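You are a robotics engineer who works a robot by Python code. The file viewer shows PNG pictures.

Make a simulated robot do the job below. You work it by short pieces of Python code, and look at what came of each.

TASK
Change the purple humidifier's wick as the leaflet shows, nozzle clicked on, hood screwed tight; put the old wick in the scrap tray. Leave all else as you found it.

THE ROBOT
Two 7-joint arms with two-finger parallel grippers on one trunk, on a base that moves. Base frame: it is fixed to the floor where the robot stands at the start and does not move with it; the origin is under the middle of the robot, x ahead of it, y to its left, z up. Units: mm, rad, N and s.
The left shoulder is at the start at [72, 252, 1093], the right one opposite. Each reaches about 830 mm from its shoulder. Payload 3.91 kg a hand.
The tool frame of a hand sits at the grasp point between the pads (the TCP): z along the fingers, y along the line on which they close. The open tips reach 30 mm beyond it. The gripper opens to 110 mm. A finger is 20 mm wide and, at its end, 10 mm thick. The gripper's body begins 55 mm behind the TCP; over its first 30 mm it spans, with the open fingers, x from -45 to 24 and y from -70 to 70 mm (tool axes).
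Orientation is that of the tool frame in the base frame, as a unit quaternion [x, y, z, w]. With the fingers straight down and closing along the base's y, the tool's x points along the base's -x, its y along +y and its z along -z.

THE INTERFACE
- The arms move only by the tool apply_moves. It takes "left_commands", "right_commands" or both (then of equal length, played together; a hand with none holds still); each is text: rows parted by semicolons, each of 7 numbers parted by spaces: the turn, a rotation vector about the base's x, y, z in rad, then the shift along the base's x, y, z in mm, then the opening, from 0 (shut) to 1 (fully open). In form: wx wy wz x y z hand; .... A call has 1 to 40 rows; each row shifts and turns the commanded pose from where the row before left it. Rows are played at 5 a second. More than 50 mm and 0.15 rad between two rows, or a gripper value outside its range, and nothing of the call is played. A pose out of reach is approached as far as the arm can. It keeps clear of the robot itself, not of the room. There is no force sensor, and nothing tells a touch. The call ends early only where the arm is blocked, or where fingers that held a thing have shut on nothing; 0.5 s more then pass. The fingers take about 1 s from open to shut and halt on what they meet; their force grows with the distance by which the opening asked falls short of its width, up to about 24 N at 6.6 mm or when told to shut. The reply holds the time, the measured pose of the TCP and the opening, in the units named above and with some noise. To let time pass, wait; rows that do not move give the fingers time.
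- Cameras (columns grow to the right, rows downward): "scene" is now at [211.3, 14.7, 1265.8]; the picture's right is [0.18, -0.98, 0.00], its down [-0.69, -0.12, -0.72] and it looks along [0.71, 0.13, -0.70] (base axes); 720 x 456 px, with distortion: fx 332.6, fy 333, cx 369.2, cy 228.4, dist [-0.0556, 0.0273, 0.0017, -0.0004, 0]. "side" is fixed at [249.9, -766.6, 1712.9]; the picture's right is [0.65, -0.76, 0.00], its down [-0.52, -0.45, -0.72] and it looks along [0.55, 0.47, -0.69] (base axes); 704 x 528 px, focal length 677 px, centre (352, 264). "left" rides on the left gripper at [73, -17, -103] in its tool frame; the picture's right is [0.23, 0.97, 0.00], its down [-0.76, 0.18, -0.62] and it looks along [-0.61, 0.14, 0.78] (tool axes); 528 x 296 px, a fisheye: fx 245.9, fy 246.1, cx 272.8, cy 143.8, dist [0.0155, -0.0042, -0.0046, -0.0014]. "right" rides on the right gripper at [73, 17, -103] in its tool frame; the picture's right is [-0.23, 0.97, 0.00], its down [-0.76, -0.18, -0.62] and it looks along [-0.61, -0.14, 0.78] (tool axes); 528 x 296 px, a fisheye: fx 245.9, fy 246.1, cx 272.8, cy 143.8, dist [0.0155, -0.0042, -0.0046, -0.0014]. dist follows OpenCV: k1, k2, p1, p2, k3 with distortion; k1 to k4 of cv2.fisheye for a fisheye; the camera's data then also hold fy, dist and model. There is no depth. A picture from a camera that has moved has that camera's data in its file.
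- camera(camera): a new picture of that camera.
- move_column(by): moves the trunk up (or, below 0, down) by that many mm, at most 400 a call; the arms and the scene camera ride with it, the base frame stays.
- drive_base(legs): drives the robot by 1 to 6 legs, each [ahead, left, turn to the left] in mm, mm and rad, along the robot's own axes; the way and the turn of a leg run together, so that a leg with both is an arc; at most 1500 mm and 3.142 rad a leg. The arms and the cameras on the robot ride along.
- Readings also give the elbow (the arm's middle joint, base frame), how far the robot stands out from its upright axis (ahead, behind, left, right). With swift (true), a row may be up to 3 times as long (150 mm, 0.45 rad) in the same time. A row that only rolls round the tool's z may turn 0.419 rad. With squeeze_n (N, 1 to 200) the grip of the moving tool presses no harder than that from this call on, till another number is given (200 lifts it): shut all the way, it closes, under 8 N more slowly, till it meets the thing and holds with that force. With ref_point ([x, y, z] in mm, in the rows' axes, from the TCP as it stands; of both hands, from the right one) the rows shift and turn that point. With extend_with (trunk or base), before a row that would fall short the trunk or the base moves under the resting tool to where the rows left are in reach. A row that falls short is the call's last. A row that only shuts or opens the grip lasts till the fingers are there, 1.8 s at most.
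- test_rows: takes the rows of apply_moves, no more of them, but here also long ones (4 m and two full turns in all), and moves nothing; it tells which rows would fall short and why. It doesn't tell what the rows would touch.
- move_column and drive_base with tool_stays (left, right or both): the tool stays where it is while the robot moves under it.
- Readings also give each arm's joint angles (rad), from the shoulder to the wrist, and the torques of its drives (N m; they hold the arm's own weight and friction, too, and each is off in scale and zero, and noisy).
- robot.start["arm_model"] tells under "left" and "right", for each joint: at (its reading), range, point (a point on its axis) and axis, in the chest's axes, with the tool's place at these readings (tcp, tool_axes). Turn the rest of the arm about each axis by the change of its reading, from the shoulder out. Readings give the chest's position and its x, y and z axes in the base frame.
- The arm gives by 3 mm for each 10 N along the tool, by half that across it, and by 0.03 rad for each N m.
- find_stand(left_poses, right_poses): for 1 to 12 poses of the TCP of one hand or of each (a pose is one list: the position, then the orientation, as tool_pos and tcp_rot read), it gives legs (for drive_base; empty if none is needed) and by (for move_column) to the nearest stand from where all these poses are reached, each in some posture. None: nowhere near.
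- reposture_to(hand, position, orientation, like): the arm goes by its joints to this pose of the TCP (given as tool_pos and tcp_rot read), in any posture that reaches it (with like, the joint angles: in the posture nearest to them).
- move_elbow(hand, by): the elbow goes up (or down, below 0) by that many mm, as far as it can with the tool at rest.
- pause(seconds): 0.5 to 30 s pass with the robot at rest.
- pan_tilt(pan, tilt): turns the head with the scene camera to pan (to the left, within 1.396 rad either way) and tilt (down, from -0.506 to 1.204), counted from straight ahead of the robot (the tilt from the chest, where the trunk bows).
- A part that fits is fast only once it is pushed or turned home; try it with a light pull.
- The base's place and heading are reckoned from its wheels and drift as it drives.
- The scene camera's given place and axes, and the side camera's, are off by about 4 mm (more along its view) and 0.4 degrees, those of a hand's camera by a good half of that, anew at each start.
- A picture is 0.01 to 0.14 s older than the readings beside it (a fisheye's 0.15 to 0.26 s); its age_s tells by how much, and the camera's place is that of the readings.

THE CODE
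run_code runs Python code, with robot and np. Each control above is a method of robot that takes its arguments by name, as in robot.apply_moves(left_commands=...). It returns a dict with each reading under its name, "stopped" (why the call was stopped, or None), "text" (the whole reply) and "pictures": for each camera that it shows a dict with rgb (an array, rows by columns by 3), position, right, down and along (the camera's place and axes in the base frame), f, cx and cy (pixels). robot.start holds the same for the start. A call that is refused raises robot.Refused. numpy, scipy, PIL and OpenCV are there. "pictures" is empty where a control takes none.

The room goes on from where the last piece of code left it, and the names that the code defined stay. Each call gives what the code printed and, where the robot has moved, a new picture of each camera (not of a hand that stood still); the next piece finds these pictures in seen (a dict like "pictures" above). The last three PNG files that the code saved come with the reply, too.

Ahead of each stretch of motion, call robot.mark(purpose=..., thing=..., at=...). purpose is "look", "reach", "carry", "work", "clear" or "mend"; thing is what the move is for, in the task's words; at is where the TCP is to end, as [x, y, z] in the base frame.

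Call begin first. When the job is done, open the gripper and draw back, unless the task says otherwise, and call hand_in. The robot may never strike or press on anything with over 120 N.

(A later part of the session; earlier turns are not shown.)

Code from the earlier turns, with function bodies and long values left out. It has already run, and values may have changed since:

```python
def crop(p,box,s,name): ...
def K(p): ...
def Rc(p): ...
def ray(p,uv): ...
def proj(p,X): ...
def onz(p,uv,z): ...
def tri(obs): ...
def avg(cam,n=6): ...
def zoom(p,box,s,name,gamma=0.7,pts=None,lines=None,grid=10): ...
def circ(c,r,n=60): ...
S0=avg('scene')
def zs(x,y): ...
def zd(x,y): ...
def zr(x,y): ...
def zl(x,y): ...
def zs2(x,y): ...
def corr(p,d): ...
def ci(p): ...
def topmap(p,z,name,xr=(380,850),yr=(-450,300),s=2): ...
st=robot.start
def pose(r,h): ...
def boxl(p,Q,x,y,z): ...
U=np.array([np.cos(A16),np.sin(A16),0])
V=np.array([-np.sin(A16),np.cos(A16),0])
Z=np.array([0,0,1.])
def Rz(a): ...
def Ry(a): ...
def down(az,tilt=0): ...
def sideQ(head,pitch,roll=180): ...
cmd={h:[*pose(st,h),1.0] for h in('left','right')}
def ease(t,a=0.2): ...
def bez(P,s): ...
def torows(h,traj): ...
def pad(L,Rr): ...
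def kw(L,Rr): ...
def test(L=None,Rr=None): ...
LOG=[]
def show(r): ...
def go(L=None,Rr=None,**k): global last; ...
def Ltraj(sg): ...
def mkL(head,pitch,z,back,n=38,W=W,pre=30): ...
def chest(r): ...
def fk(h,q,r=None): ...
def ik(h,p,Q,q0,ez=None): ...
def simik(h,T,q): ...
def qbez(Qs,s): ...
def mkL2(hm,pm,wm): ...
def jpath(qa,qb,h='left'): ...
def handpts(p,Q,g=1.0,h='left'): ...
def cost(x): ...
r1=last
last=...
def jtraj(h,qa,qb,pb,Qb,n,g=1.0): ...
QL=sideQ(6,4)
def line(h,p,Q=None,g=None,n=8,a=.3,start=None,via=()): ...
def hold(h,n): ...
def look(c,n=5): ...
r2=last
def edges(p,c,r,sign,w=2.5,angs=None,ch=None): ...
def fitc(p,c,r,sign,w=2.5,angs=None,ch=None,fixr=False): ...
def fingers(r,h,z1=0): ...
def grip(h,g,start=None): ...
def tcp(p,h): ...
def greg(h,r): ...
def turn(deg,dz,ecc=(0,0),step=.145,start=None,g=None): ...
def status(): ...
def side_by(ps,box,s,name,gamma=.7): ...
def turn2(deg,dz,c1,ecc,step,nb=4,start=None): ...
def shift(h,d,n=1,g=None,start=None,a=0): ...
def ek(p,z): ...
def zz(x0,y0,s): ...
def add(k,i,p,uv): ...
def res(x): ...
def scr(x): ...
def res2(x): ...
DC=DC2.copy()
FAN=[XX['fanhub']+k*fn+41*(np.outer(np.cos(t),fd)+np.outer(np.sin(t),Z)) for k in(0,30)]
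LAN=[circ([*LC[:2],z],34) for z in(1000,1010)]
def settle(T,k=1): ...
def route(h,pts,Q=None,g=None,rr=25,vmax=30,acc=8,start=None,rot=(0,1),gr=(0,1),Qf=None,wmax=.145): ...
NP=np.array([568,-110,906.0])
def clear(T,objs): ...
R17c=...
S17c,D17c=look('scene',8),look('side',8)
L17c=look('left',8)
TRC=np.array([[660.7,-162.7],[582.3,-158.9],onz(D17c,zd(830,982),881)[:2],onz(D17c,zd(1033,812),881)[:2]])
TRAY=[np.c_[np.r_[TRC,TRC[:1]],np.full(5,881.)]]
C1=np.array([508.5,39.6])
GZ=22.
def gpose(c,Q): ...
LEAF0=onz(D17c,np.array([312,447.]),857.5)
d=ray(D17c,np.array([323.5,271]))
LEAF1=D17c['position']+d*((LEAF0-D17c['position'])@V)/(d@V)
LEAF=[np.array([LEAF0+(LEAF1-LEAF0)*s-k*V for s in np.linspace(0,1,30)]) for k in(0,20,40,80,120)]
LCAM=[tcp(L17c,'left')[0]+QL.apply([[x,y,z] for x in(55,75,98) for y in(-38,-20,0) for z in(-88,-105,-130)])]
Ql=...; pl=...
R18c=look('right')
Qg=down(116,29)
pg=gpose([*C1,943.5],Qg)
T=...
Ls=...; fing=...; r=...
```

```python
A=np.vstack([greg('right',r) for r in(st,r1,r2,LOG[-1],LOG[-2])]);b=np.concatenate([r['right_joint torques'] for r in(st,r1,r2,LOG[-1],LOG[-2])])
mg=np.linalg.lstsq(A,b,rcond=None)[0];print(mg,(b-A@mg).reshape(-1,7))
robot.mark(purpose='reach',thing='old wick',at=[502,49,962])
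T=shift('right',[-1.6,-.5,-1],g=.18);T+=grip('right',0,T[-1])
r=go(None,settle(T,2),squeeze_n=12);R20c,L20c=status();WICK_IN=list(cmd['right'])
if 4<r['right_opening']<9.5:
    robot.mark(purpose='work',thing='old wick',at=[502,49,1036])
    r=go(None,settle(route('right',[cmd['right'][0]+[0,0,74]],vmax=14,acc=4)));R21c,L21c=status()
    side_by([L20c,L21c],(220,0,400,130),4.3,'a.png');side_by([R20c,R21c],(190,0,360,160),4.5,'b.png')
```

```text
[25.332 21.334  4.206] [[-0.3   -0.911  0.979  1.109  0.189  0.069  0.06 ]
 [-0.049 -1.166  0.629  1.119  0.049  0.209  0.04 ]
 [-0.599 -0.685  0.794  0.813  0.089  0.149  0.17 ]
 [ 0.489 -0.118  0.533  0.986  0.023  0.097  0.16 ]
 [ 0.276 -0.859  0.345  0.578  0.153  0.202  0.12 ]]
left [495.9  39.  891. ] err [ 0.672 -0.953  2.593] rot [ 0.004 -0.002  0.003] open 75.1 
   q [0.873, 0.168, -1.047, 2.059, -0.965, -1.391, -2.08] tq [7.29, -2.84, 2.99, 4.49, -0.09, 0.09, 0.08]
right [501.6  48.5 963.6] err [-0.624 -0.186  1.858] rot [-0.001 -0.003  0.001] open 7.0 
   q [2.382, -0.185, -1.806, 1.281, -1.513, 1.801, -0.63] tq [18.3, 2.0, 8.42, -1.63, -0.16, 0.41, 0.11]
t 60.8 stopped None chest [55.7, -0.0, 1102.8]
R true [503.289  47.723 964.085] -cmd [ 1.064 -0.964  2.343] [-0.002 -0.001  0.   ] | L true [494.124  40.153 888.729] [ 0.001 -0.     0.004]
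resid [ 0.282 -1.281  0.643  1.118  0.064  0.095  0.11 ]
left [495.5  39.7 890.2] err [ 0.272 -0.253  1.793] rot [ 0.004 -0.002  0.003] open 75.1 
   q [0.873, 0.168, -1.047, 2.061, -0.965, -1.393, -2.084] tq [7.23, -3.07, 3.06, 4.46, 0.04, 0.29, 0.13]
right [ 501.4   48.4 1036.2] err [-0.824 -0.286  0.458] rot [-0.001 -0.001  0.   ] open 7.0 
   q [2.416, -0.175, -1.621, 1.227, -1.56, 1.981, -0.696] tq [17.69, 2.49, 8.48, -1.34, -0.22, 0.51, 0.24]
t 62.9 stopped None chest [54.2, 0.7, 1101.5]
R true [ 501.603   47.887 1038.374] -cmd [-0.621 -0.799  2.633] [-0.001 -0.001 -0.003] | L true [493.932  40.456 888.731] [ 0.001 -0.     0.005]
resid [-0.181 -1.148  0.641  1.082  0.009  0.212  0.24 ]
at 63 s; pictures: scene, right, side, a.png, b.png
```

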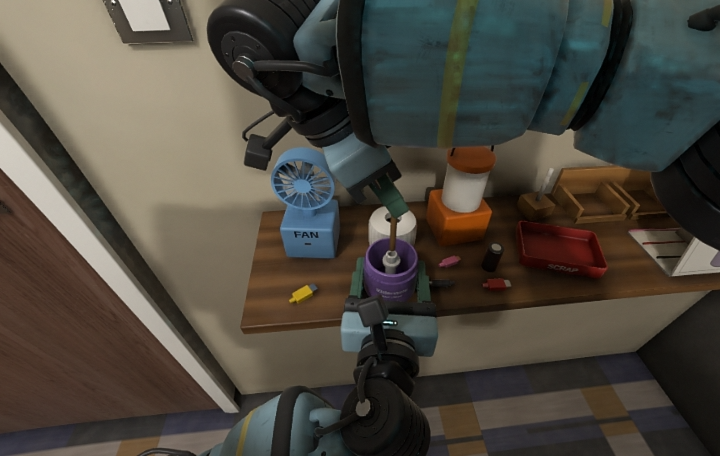

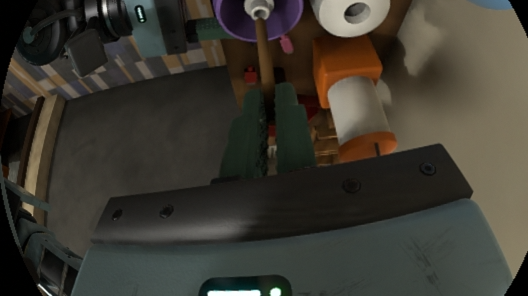

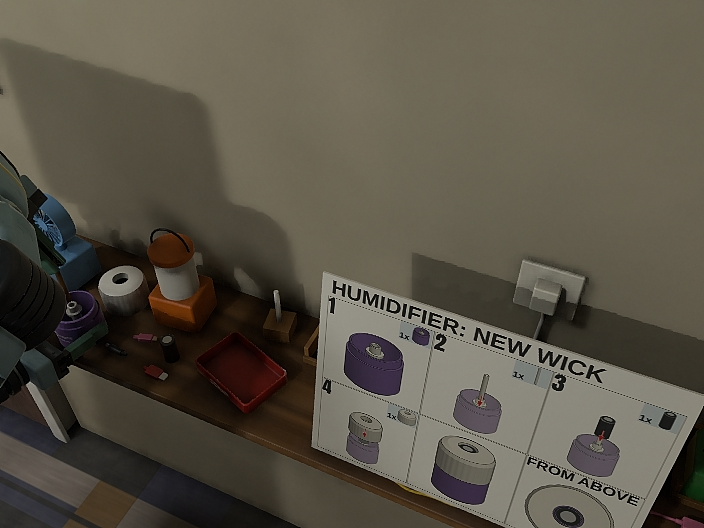

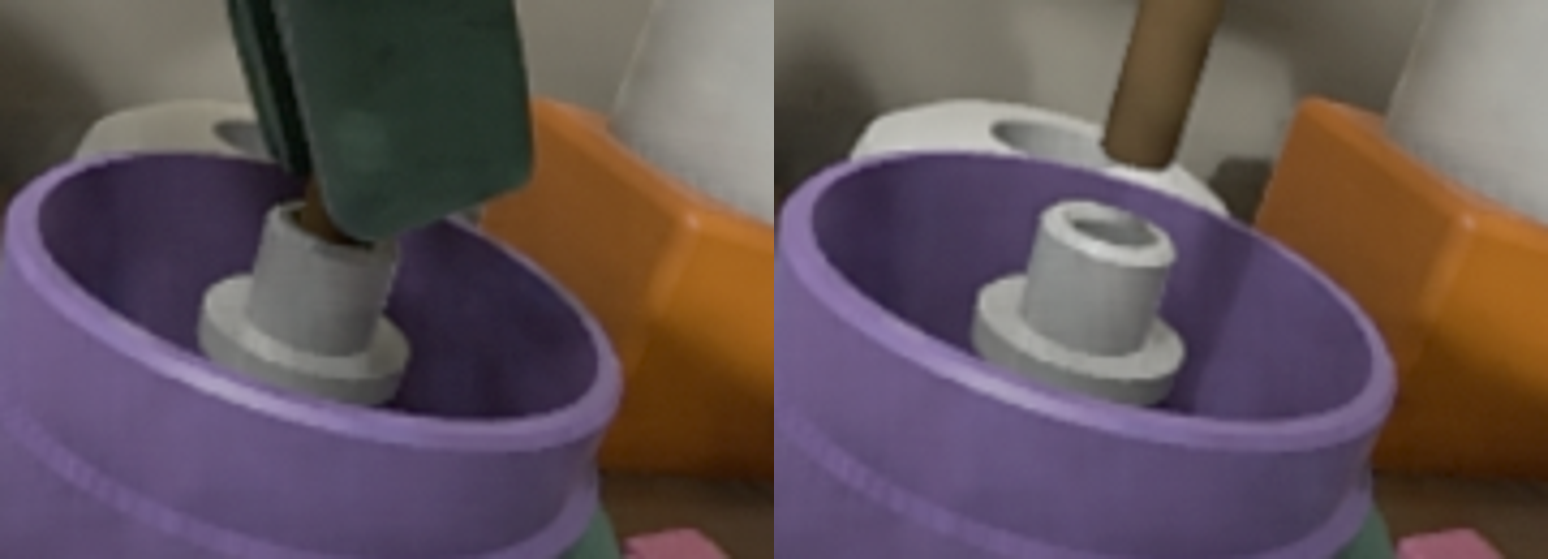

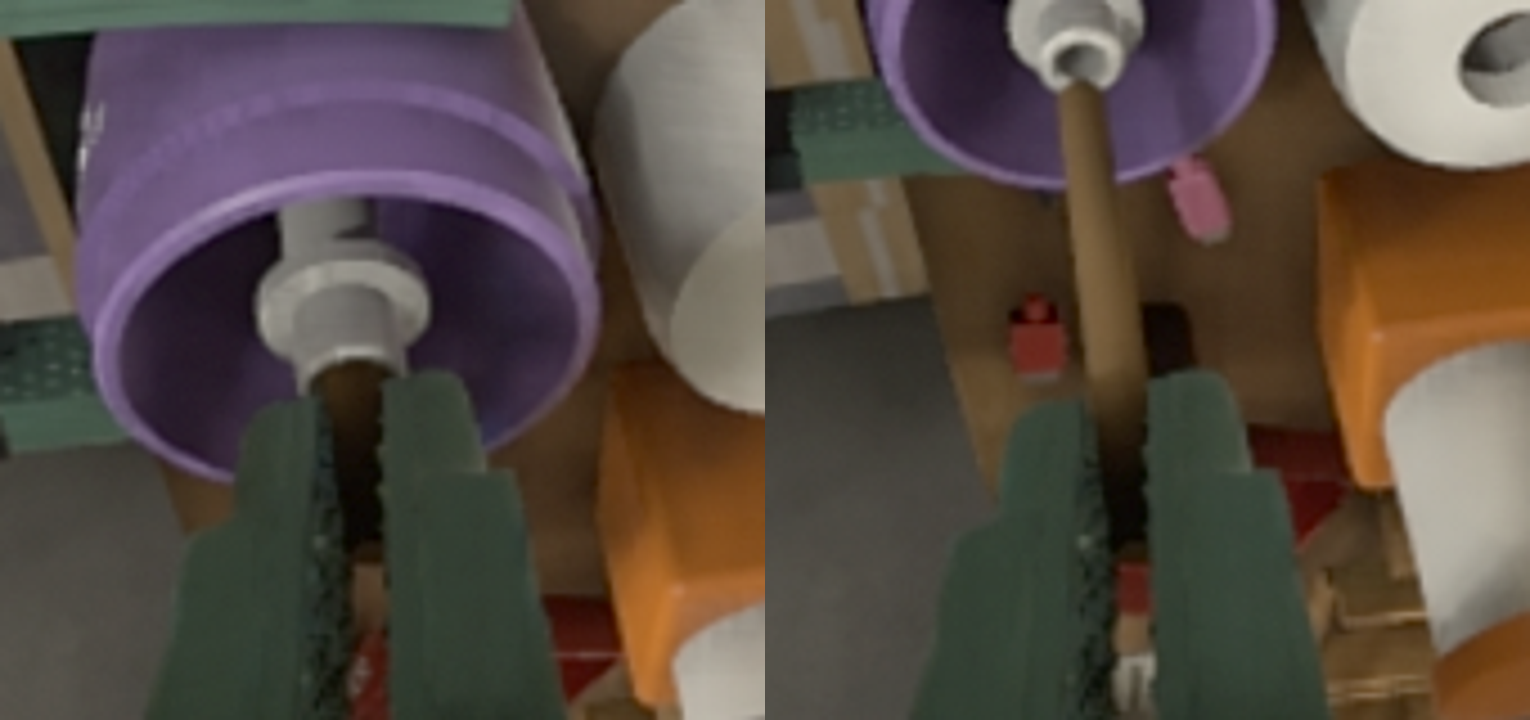

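```python
RIM=[np.vstack([np.linspace(a,b,60) for a,b in zip(TRAY[0][:-1],TRAY[0][1:])])]
def fpts(p,Q,w): return p+Q.apply([[x,s*(w/2+y),z] for x in(-10,0,10) for s in(-1,1) for z in np.arange(-55,31,4.25) for y in((0,5,10) if z>5 else(0,9,18))])
for az,tl,dx,dy in((58,-50,5,0),(62,-48,5,0),(62,-50,6,0),(66,-50,6,0),(62,-46,5,0)):
    Ql=down(az,tl);wd=(Ql*Qg.inv()).apply([0,0,-1]);cg=np.array([*(TRC.mean(0)+[dx,dy]-wd[:2]*32),863.5-81*wd[2]]);pl=gpose(cg,Ql)
    Fp=fpts(pl,Ql,17)
    print(az,tl,'ends',(cg-8*wd).round(),(cg+81*wd).round(),'rim',np.linalg.norm(Fp[:,None]-RIM[0][None],axis=2).min().round(1),'low',Fp[:,2].min().round(),'leaf',clear([(pl,Ql,.15)],(LEAF,)),'wrist',np.linalg.norm(np.vstack(LEAF)-(pl-Ql.apply([0,0,190])),axis=1).min().round())
az,tl,dx,dy=60,-48,5,0
Ql=down(az,tl);wd=(Ql*Qg.inv()).apply([0,0,-1]);cg=np.array([*(TRC.mean(0)+[dx,dy]-wd[:2]*32),863-81*wd[2]]);pl=gpose(cg,Ql)
p0=cmd['right'][0]
T2=route('right',[[505,-100,1042],[*(pl[:2]-[15,-12]),985],pl+[0,0,40],pl],Q=Ql,rr=[60,50,20],vmax=35,acc=5,rot=(.03,.75))
qs=simik('right',T2,last['right_joint angles'])
for t,q in zip(T2,qs):
    pts=fk('right',q)[2];tip=t[0]+t[1].apply([0,0,GZ])+81*(t[1]*Qg.inv()).apply([0,0,-1])
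    print(t[0].round(),'tip',tip.round(),'wrist',pts[5].round(),'elbow',pts[3].round(),'leaf',np.linalg.norm(np.vstack(LEAF)[:,None]-np.linspace(pts[3],pts[5],10)[None],axis=2).min().round())
print(qs[-1],clear(T2,(FAN,LAN,LCAM,LEAF)));r=test(None,T2)
```

```text
58 -50 ends [ 603. -254.  880.] [ 650. -180.  864.] rim 2.9 low 866.0 leaf [16.] wrist 105.0
62 -48 ends [ 606. -255.  884.] [ 647. -178.  864.] rim 5.0 low 869.0 leaf [8.] wrist 93.0
62 -50 ends [ 607. -255.  880.] [ 648. -178.  864.] rim 1.7 low 866.0 leaf [7.] wrist 93.0
66 -50 ends [ 609. -256.  880.] [ 645. -177.  864.] rim 2.9 low 866.0 leaf [5.] wrist 82.0
62 -46 ends [ 606. -255.  887.] [ 646. -179.  864.] rim 8.4 low 872.0 leaf [8.] wrist 91.0
[ 502.   46. 1036.] tip [507.  37. 936.] wrist [ 462.  129. 1202.] elbow [ 381. -169. 1191.] leaf 342.0
[ 502.   40. 1036.] tip [507.  30. 936.] wrist [ 462.  122. 1202.] elbow [ 383. -176. 1192.] leaf 337.0
[ 503.   28. 1037.] tip [507.  19. 936.] wrist [ 462.  110. 1203.] elbow [ 385. -188. 1193.] leaf 328.0
[ 503.   12. 1037.] tip [508.   6. 937.] wrist [ 464.   90. 1206.] elbow [ 389. -209. 1193.] leaf 313.0
[ 503.   -9. 1038.] tip [508.  -6. 937.] wrist [ 468.   56. 1213.] elbow [ 392. -243. 1191.] leaf 294.0
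[ 504.  -30. 1039.] tip [510. -16. 939.] wrist [ 471.   15. 1221.] elbow [ 392. -281. 1185.] leaf 278.0
[ 504.  -52. 1040.] tip [512. -26. 943.] wrist [ 474.  -26. 1226.] elbow [ 389. -319. 1177.] leaf 270.0
[ 507.  -73. 1039.] tip [517. -37. 946.] wrist [ 476.  -68. 1227.] elbow [ 382. -355. 1166.] leaf 264.0
[ 511.  -95. 1037.] tip [524. -48. 949.] wrist [ 479. -109. 1224.] elbow [ 371. -390. 1153.] leaf 258.0
[ 517. -115. 1033.] tip [534. -60. 951.] wrist [ 483. -150. 1217.] elbow [ 357. -421. 1138.] leaf 250.0
[ 524. -135. 1028.] tip [546. -71. 953.] wrist [ 486. -189. 1206.] elbow [ 341. -448. 1123.] leaf 237.0
[ 534. -153. 1022.] tip [561. -83. 955.] wrist [ 490. -225. 1192.] elbow [ 324. -471. 1108.] leaf 219.0
[ 543. -171. 1015.] tip [576. -96. 957.] wrist [ 494. -260. 1176.] elbow [ 306. -490. 1093.] leaf 197.0
[ 553. -189. 1008.] tip [ 591. -110.  959.] wrist [ 496. -293. 1157.] elbow [ 287. -507. 1080.] leaf 175.0
[ 563. -208. 1001.] tip [ 607. -126.  962.] wrist [ 498. -323. 1137.] elbow [ 270. -520. 1069.] leaf 158.0
[ 575. -229.  991.] tip [ 622. -146.  958.] wrist [ 504. -351. 1119.] elbow [ 258. -527. 1061.] leaf 142.0
[ 587. -249.  974.] tip [ 635. -166.  941.] wrist [ 516. -371. 1102.] elbow [ 255. -528. 1055.] leaf 125.0
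[ 595. -258.  953.] tip [ 643. -175.  920.] wrist [ 525. -380. 1080.] elbow [ 255. -527. 1047.] leaf 113.0
[ 599. -261.  933.] tip [ 647. -178.  900.] wrist [ 529. -383. 1060.] elbow [ 256. -526. 1039.] leaf 106.0
[ 600. -262.  917.] tip [ 648. -179.  884.] wrist [ 530. -384. 1044.] elbow [ 255. -525. 1034.] leaf 102.0
[ 600. -262.  905.] tip [ 648. -179.  872.] wrist [ 530. -384. 1032.] elbow [ 255. -524. 1030.] leaf 100.0
[ 600. -262.  898.] tip [ 648. -179.  865.] wrist [ 530. -384. 1025.] elbow [ 254. -524. 1027.] leaf 99.0
[ 600. -262.  896.] tip [ 648. -179.  863.] wrist [ 530. -384. 1023.] elbow [ 254. -523. 1026.] leaf 98.0
[ 1.695  1.038 -1.222  1.638 -1.299  0.86  -0.66 ] [65. 87. 78. 13.]
every row is in reach
at 63 s; pictures: scene, side
```

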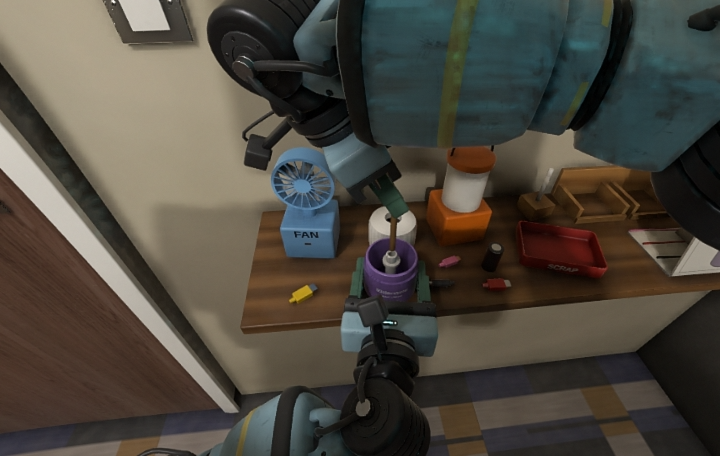

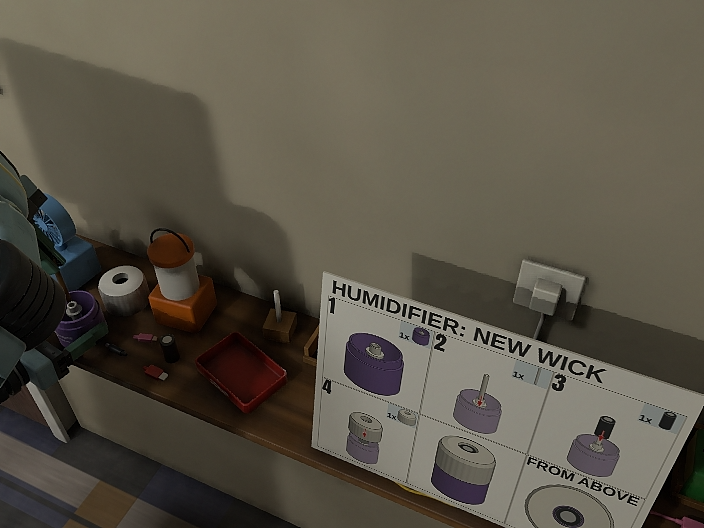

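```python
for az,tl,dx,dy in((52,-46,2,7),(54,-46,3,7),(54,-48,4,7),(56,-47,4,6)):
    Ql=down(az,tl);wd=(Ql*Qg.inv()).apply([0,0,-1]);cg=np.array([*(TRC.mean(0)+[dx,dy]-wd[:2]*32),863.5-81*wd[2]]);pl=gpose(cg,Ql)
    Fp=fpts(pl,Ql,17)
    print(az,tl,'ends',(cg-8*wd).round(),(cg+81*wd).round(),'rim',np.linalg.norm(Fp[:,None]-RIM[0][None],axis=2).min().round(1),'low',Fp[:,2].min().round(),'leaf',clear([(pl,Ql,.15),(pl+30*Z,Ql,.15)],(LEAF,)))
S21c,D21c=look('scene'),look('side')
zoom(S21c,(480,140,720,300),6,'a.png',lines=LEAF[:1]+TRAY,gamma=.55)
zoom(corr(S0,DC[0]),(480,140,720,300),6,'b.png',lines=LEAF[:1]+TRAY,gamma=.55)
```

```text
52 -46 ends [ 597. -244.  887.] [ 650. -176.  864.] rim 2.8 low 872.0 leaf [38.]
54 -46 ends [ 599. -245.  887.] [ 650. -175.  864.] rim 4.1 low 872.0 leaf [33.]
54 -48 ends [ 600. -245.  884.] [ 651. -175.  864.] rim 3.2 low 869.0 leaf [32.]
56 -47 ends [ 601. -247.  885.] [ 650. -175.  864.] rim 5.2 low 870.0 leaf [26.]
at 63 s; pictures: a.png, b.png
```

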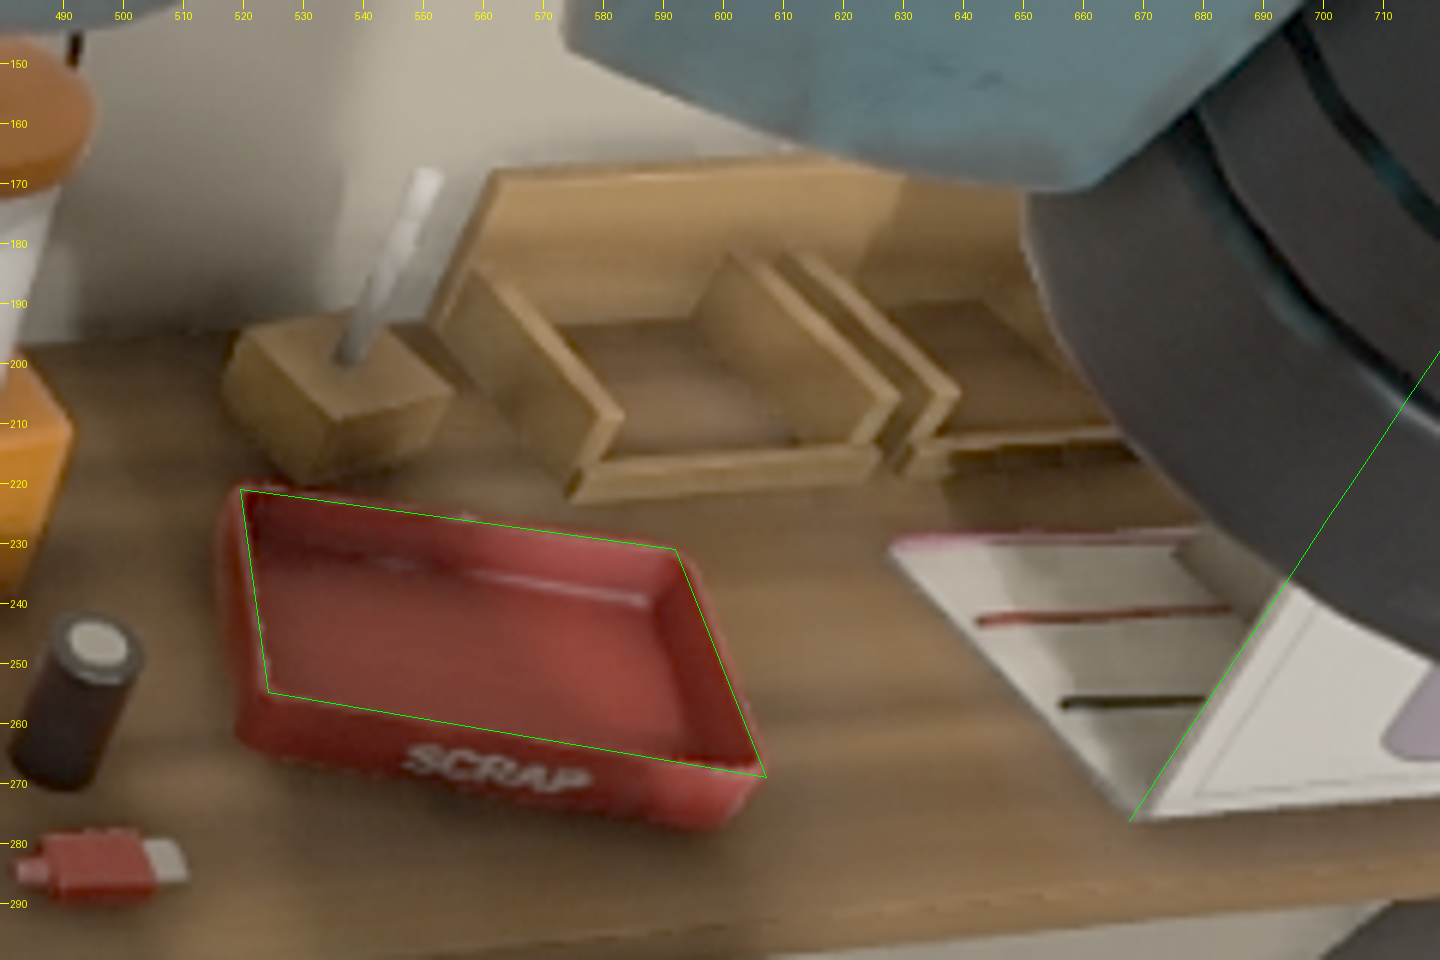

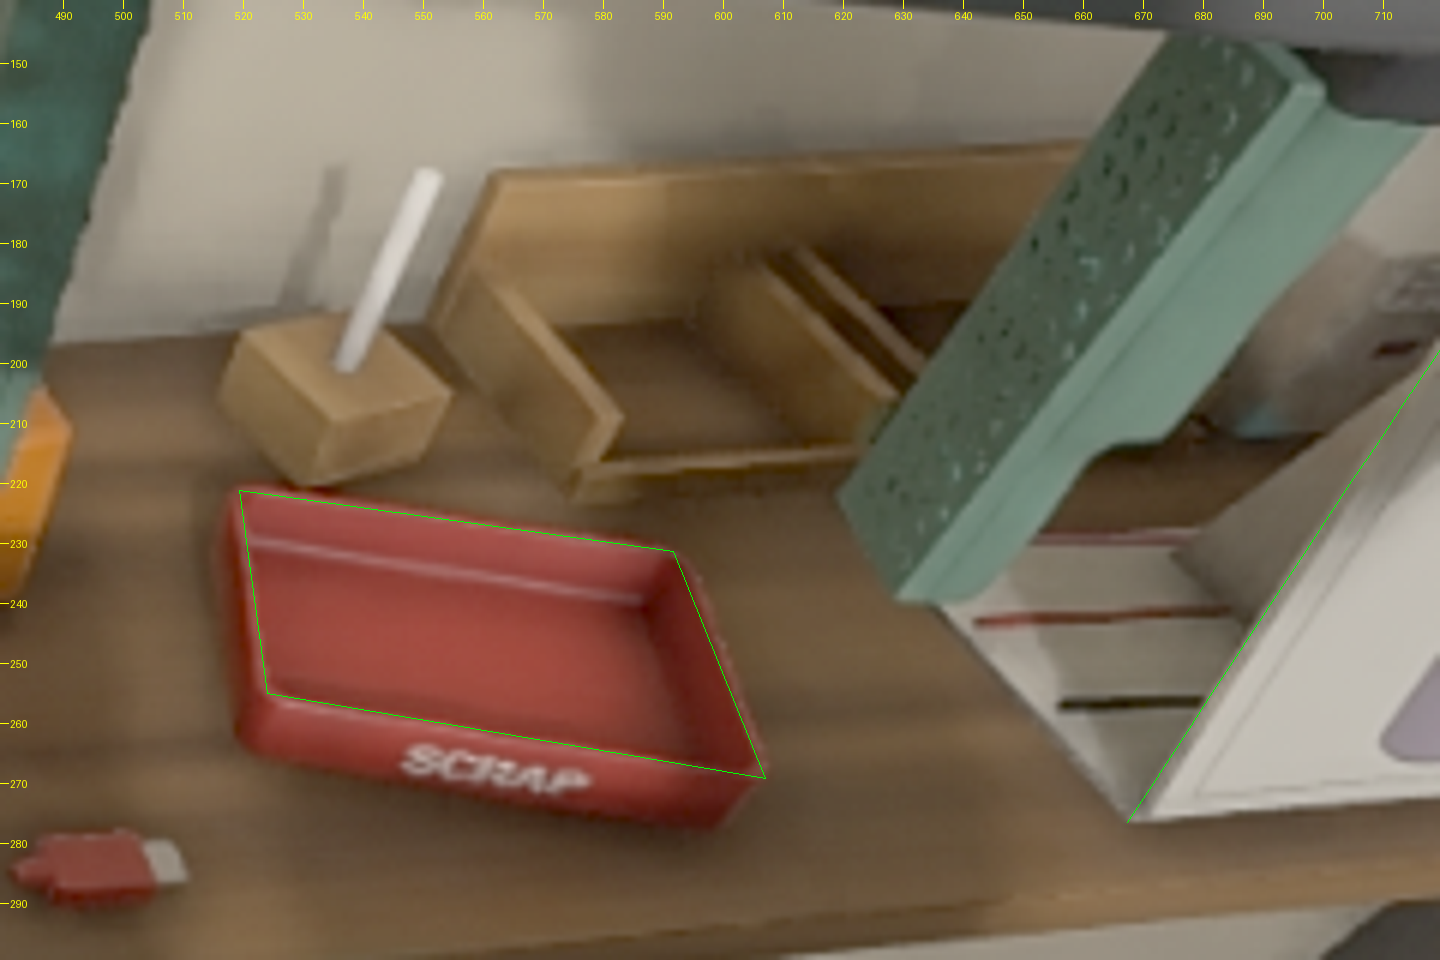

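```python
az,tl,dx,dy=57,-46,4,5
Ql=down(az,tl);wd=(Ql*Qg.inv()).apply([0,0,-1]);cg=np.array([*(TRC.mean(0)+[dx,dy]-wd[:2]*32),863.5-81*wd[2]]);pl=gpose(cg,Ql)
T2=route('right',[[505,-100,1044],[*(pl[:2]-[15,-12]),985],pl+[0,0,40],pl],Q=Ql,rr=[60,50,20],vmax=35,acc=5,rot=(.03,.75))
print(clear(T2,(FAN,LAN,LCAM,LEAF)));r=test(None,T2)
if 'every row is in reach' in r['text']:
    robot.mark(purpose='carry',thing='old wick',at=pl.round().tolist())
    r=go(None,settle(T2));R22c,L22c=status();S22c=look('scene');D22c=look('side')
    zoom(R22c,(130,0,430,200),5,'a.png',gamma=.55);zoom(S22c,(480,140,720,300),6,'b.png',gamma=.55);zoom(D22c,(170,280,330,440),6,'c.png',gamma=.55)
```

```text
[66. 86. 78. 24.]
every row is in reach
left [495.6  39.5 890.2] err [ 0.372 -0.453  1.793] rot [ 0.004 -0.     0.003] open 75.1 
   q [0.873, 0.168, -1.047, 2.059, -0.965, -1.391, -2.082] tq [7.34, -2.86, 2.93, 4.62, -0.04, 0.12, 0.06]
right [ 597.1 -254.3  902.7] err [-0.556  0.505  2.953] rot [ 0.004 -0.006 -0.003] open 7.0 
   q [1.939, 1.061, -1.531, 1.696, -1.281, 0.742, -0.539] tq [13.83, 1.14, 9.84, 1.44, 0.24, -0.09, -0.04]
t 67.8 stopped None chest [54.0, 0.6, 1101.9]
R true [ 596.576 -256.77   902.609] -cmd [-1.081 -1.965  2.862] [ 0.003 -0.005 -0.001] | L true [494.046  40.269 888.755] [ 0.001 -0.001  0.004]
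resid [-2.696 -0.378 -0.003  0.739  0.041  0.407 -0.04 ]
at 68 s; pictures: scene, right, side, a.png, b.png, c.png
```

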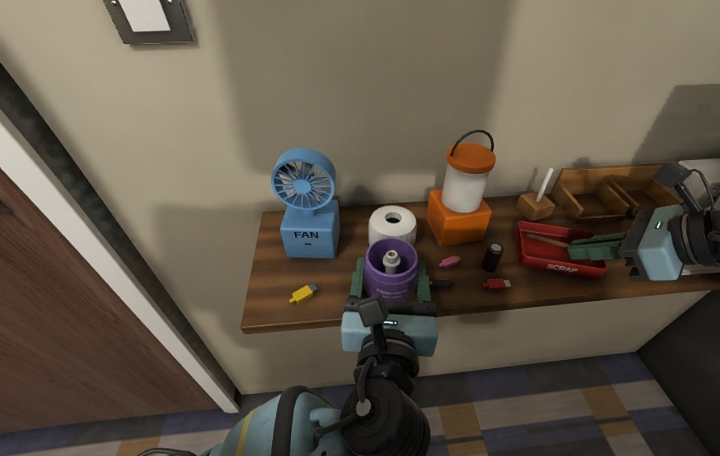

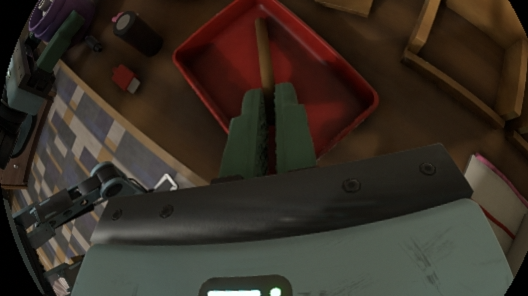

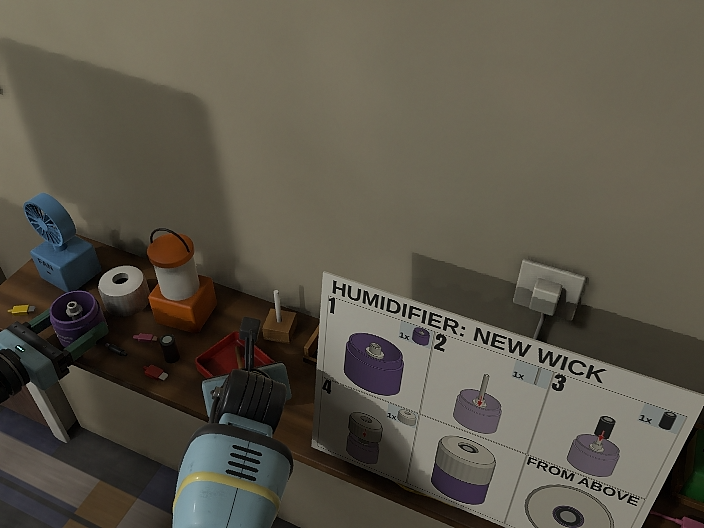

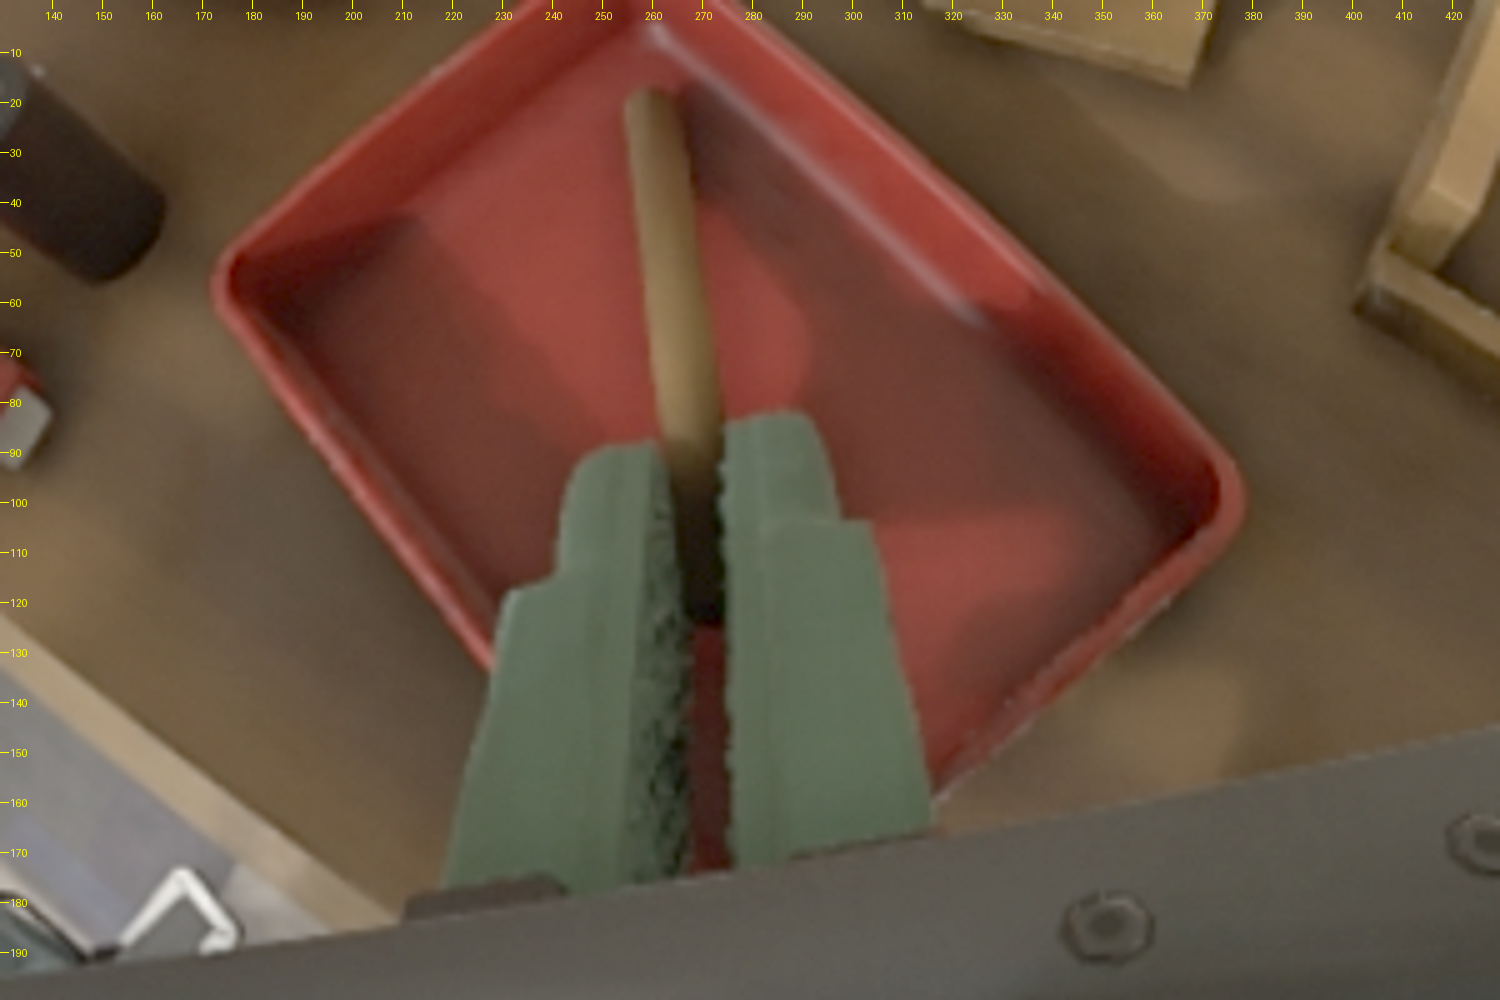

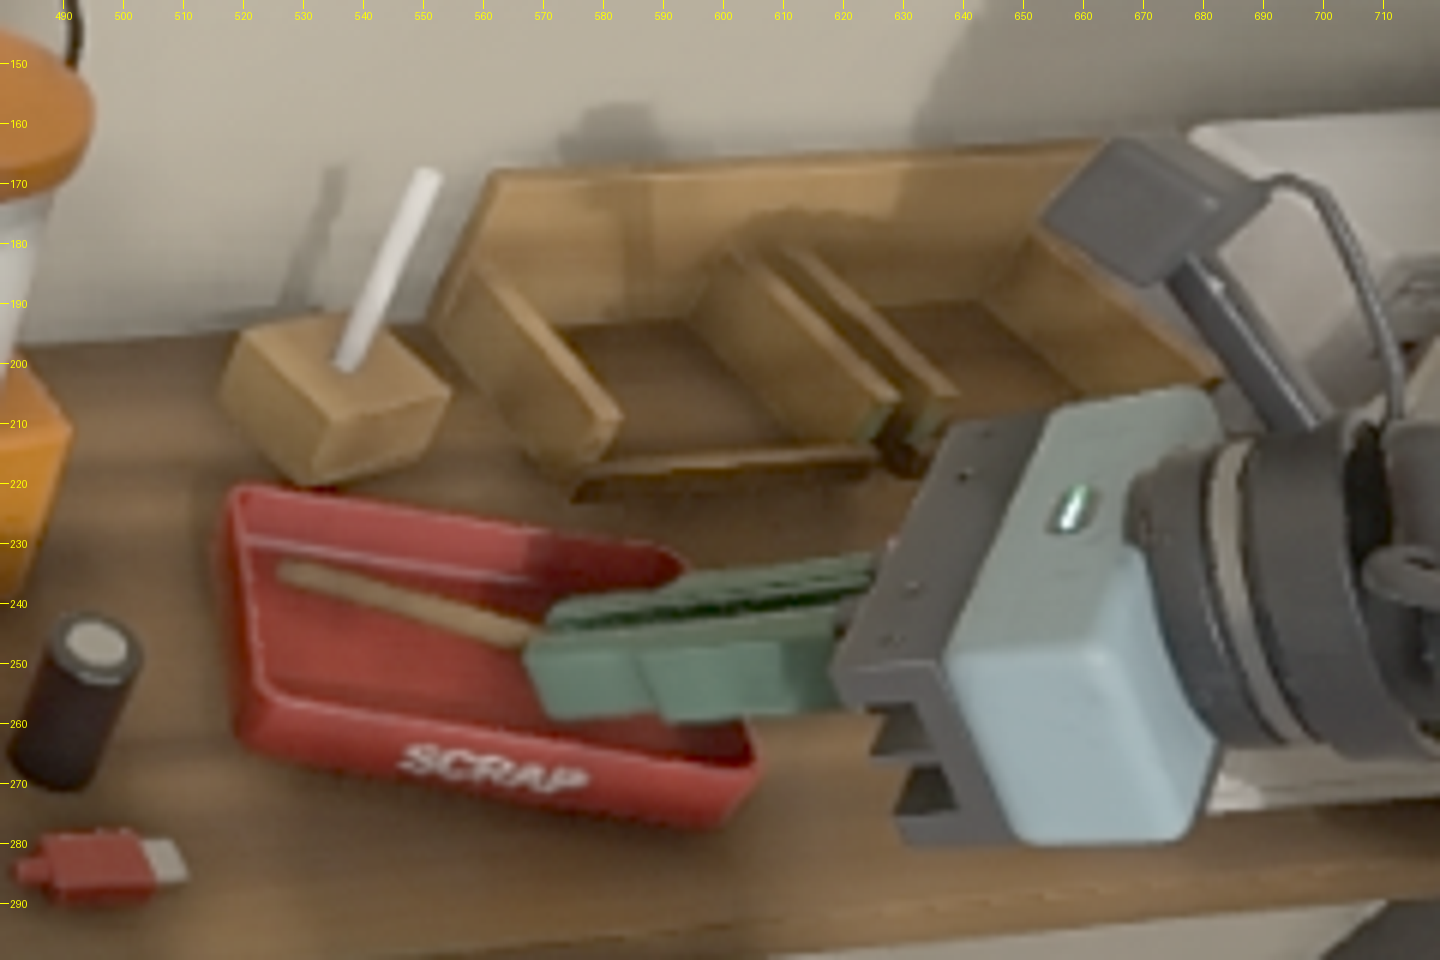

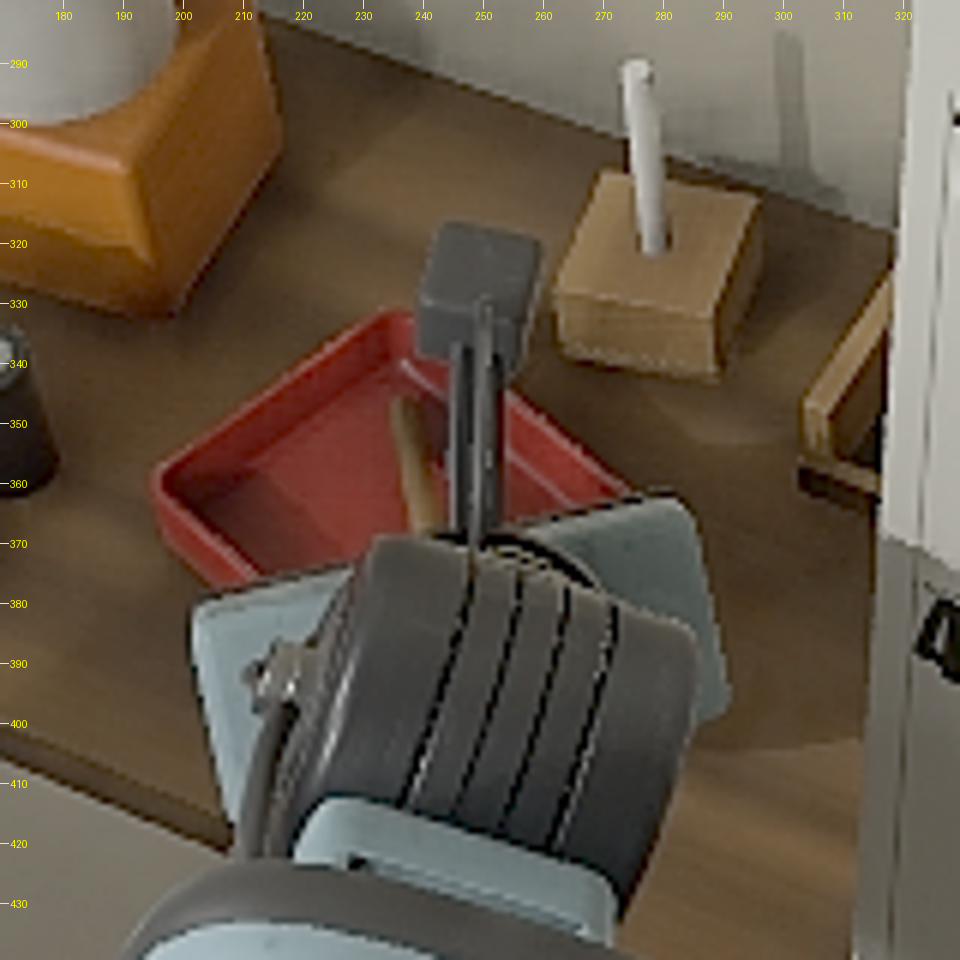

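```python
robot.mark(purpose='clear',thing='old wick',at=(pl-[0,0,3]).round().tolist())
T=shift('right',[1,0,-3.5]);T+=grip('right',.16,T[-1])
r=go(None,settle(T))
NW=np.array([720.8,-201.3,951.5])
Qn=down(188,22);pn=gpose(NW-10*Z,Qn);ppre=pn+[-22,-3,22]
p0=cmd['right'][0]
T=route('right',[p0+[0,8,65],[645,-215,1000],ppre],Q=Qn,g=.3,rr=[25,30],vmax=30,acc=6,rot=(.17,.88),gr=(.2,.8))
qs=simik('right',T+[(pn,Qn,.3)],last['right_joint angles']);print(len(T),qs[-1])
WN=[np.linspace(NW,NW-60*Z,15)]
print(clear(T,(LAN,LEAF,WN,RIM)),'wall u',(handpts(pn,Qn,.3,'right')@U).max())
print(min(np.linalg.norm(np.vstack(LEAF)[:,None]-np.linspace(*fk('right',q)[2][[3,5]],10)[None],axis=2).min().round() for q in qs))
r=test(None,T+[(pn,Qn,.3),(pn+45*Z,Qn,.3)])
```

```text
left [495.6  39.5 890.2] err [ 0.372 -0.453  1.793] rot [ 0.004 -0.     0.003] open 75.1 
   q [0.873, 0.168, -1.047, 2.061, -0.965, -1.391, -2.082] tq [7.29, -2.75, 2.92, 4.64, -0.06, 0.07, 0.05]
right [ 598.2 -254.7  896.7] err [-0.456  0.105  0.453] rot [-0.003  0.001  0.003] open 18.0 
   q [1.932, 1.054, -1.534, 1.688, -1.285, 0.74, -0.546] tq [16.89, 0.34, 10.79, 1.11, 0.24, -0.47, 0.2]
t 68.7 stopped None chest [54.1, 0.6, 1101.9]
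24 [ 2.204  0.473 -1.62   1.131 -1.681  1.276 -2.599]
[64. 24. 34.  4.] wall u 658.0365579609877
93.0
every row is in reach
at 69 s; pictures: scene, right, side
```

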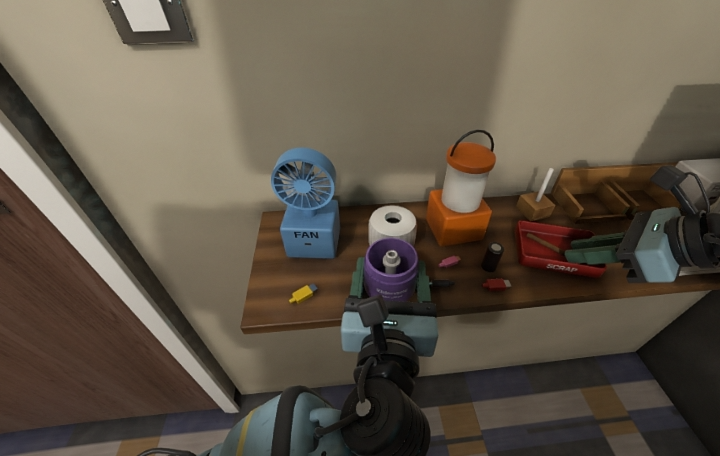

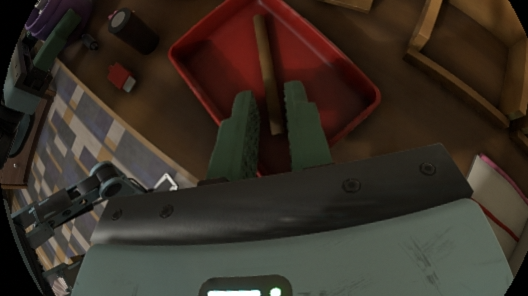

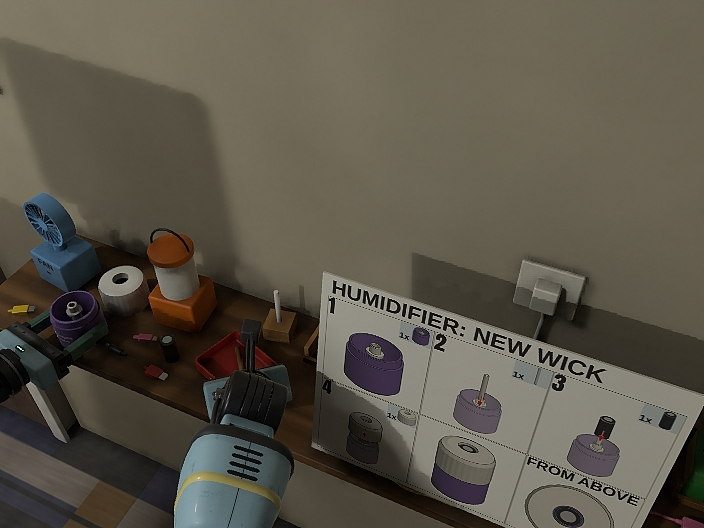

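```python
robot.mark(purpose='reach',thing='new wick',at=pn.round().tolist())
r=go(None,settle(T));R23c,L23c=status();D23c=look('side')
Ls=[circ(NW,4),circ([*NW[:2],886],4)]+fing(R23c,r['right_opening'])
zoom(R23c,(190,0,360,160),7,'a.png',lines=Ls,gamma=.55)
zoom(D23c,(220,230,330,350),9,'b.png',lines=Ls,gamma=.55)
```

```text
left [495.6  39.4 890.2] err [ 0.372 -0.553  1.793] rot [ 0.002 -0.002  0.001] open 75.1 
   q [0.871, 0.168, -1.049, 2.058, -0.967, -1.391, -2.079] tq [7.2, -2.45, 3.02, 4.42, 0.05, 0.08, 0.07]
right [ 689.3 -206.8  984.6] err [-1.339 -1.353  0.702] rot [ 0.    -0.001 -0.003] open 33.3 
   q [2.239, 0.539, -1.602, 1.264, -1.684, 1.325, -2.536] tq [21.67, -1.18, 9.39, -0.07, -0.13, -0.2, 0.12]
t 73.8 stopped None chest [53.8, 0.2, 1103.4]
R true [ 689.962 -207.836  984.715] -cmd [-0.677 -2.389  0.817] [ 0.001 -0.001 -0.002] | L true [494.064  40.091 888.775] [ 0.001 -0.001  0.005]
resid [-0.142 -0.8    0.495  0.689  0.036  0.048  0.12 ]
at 74 s; pictures: scene, right, side, a.png, b.png
```

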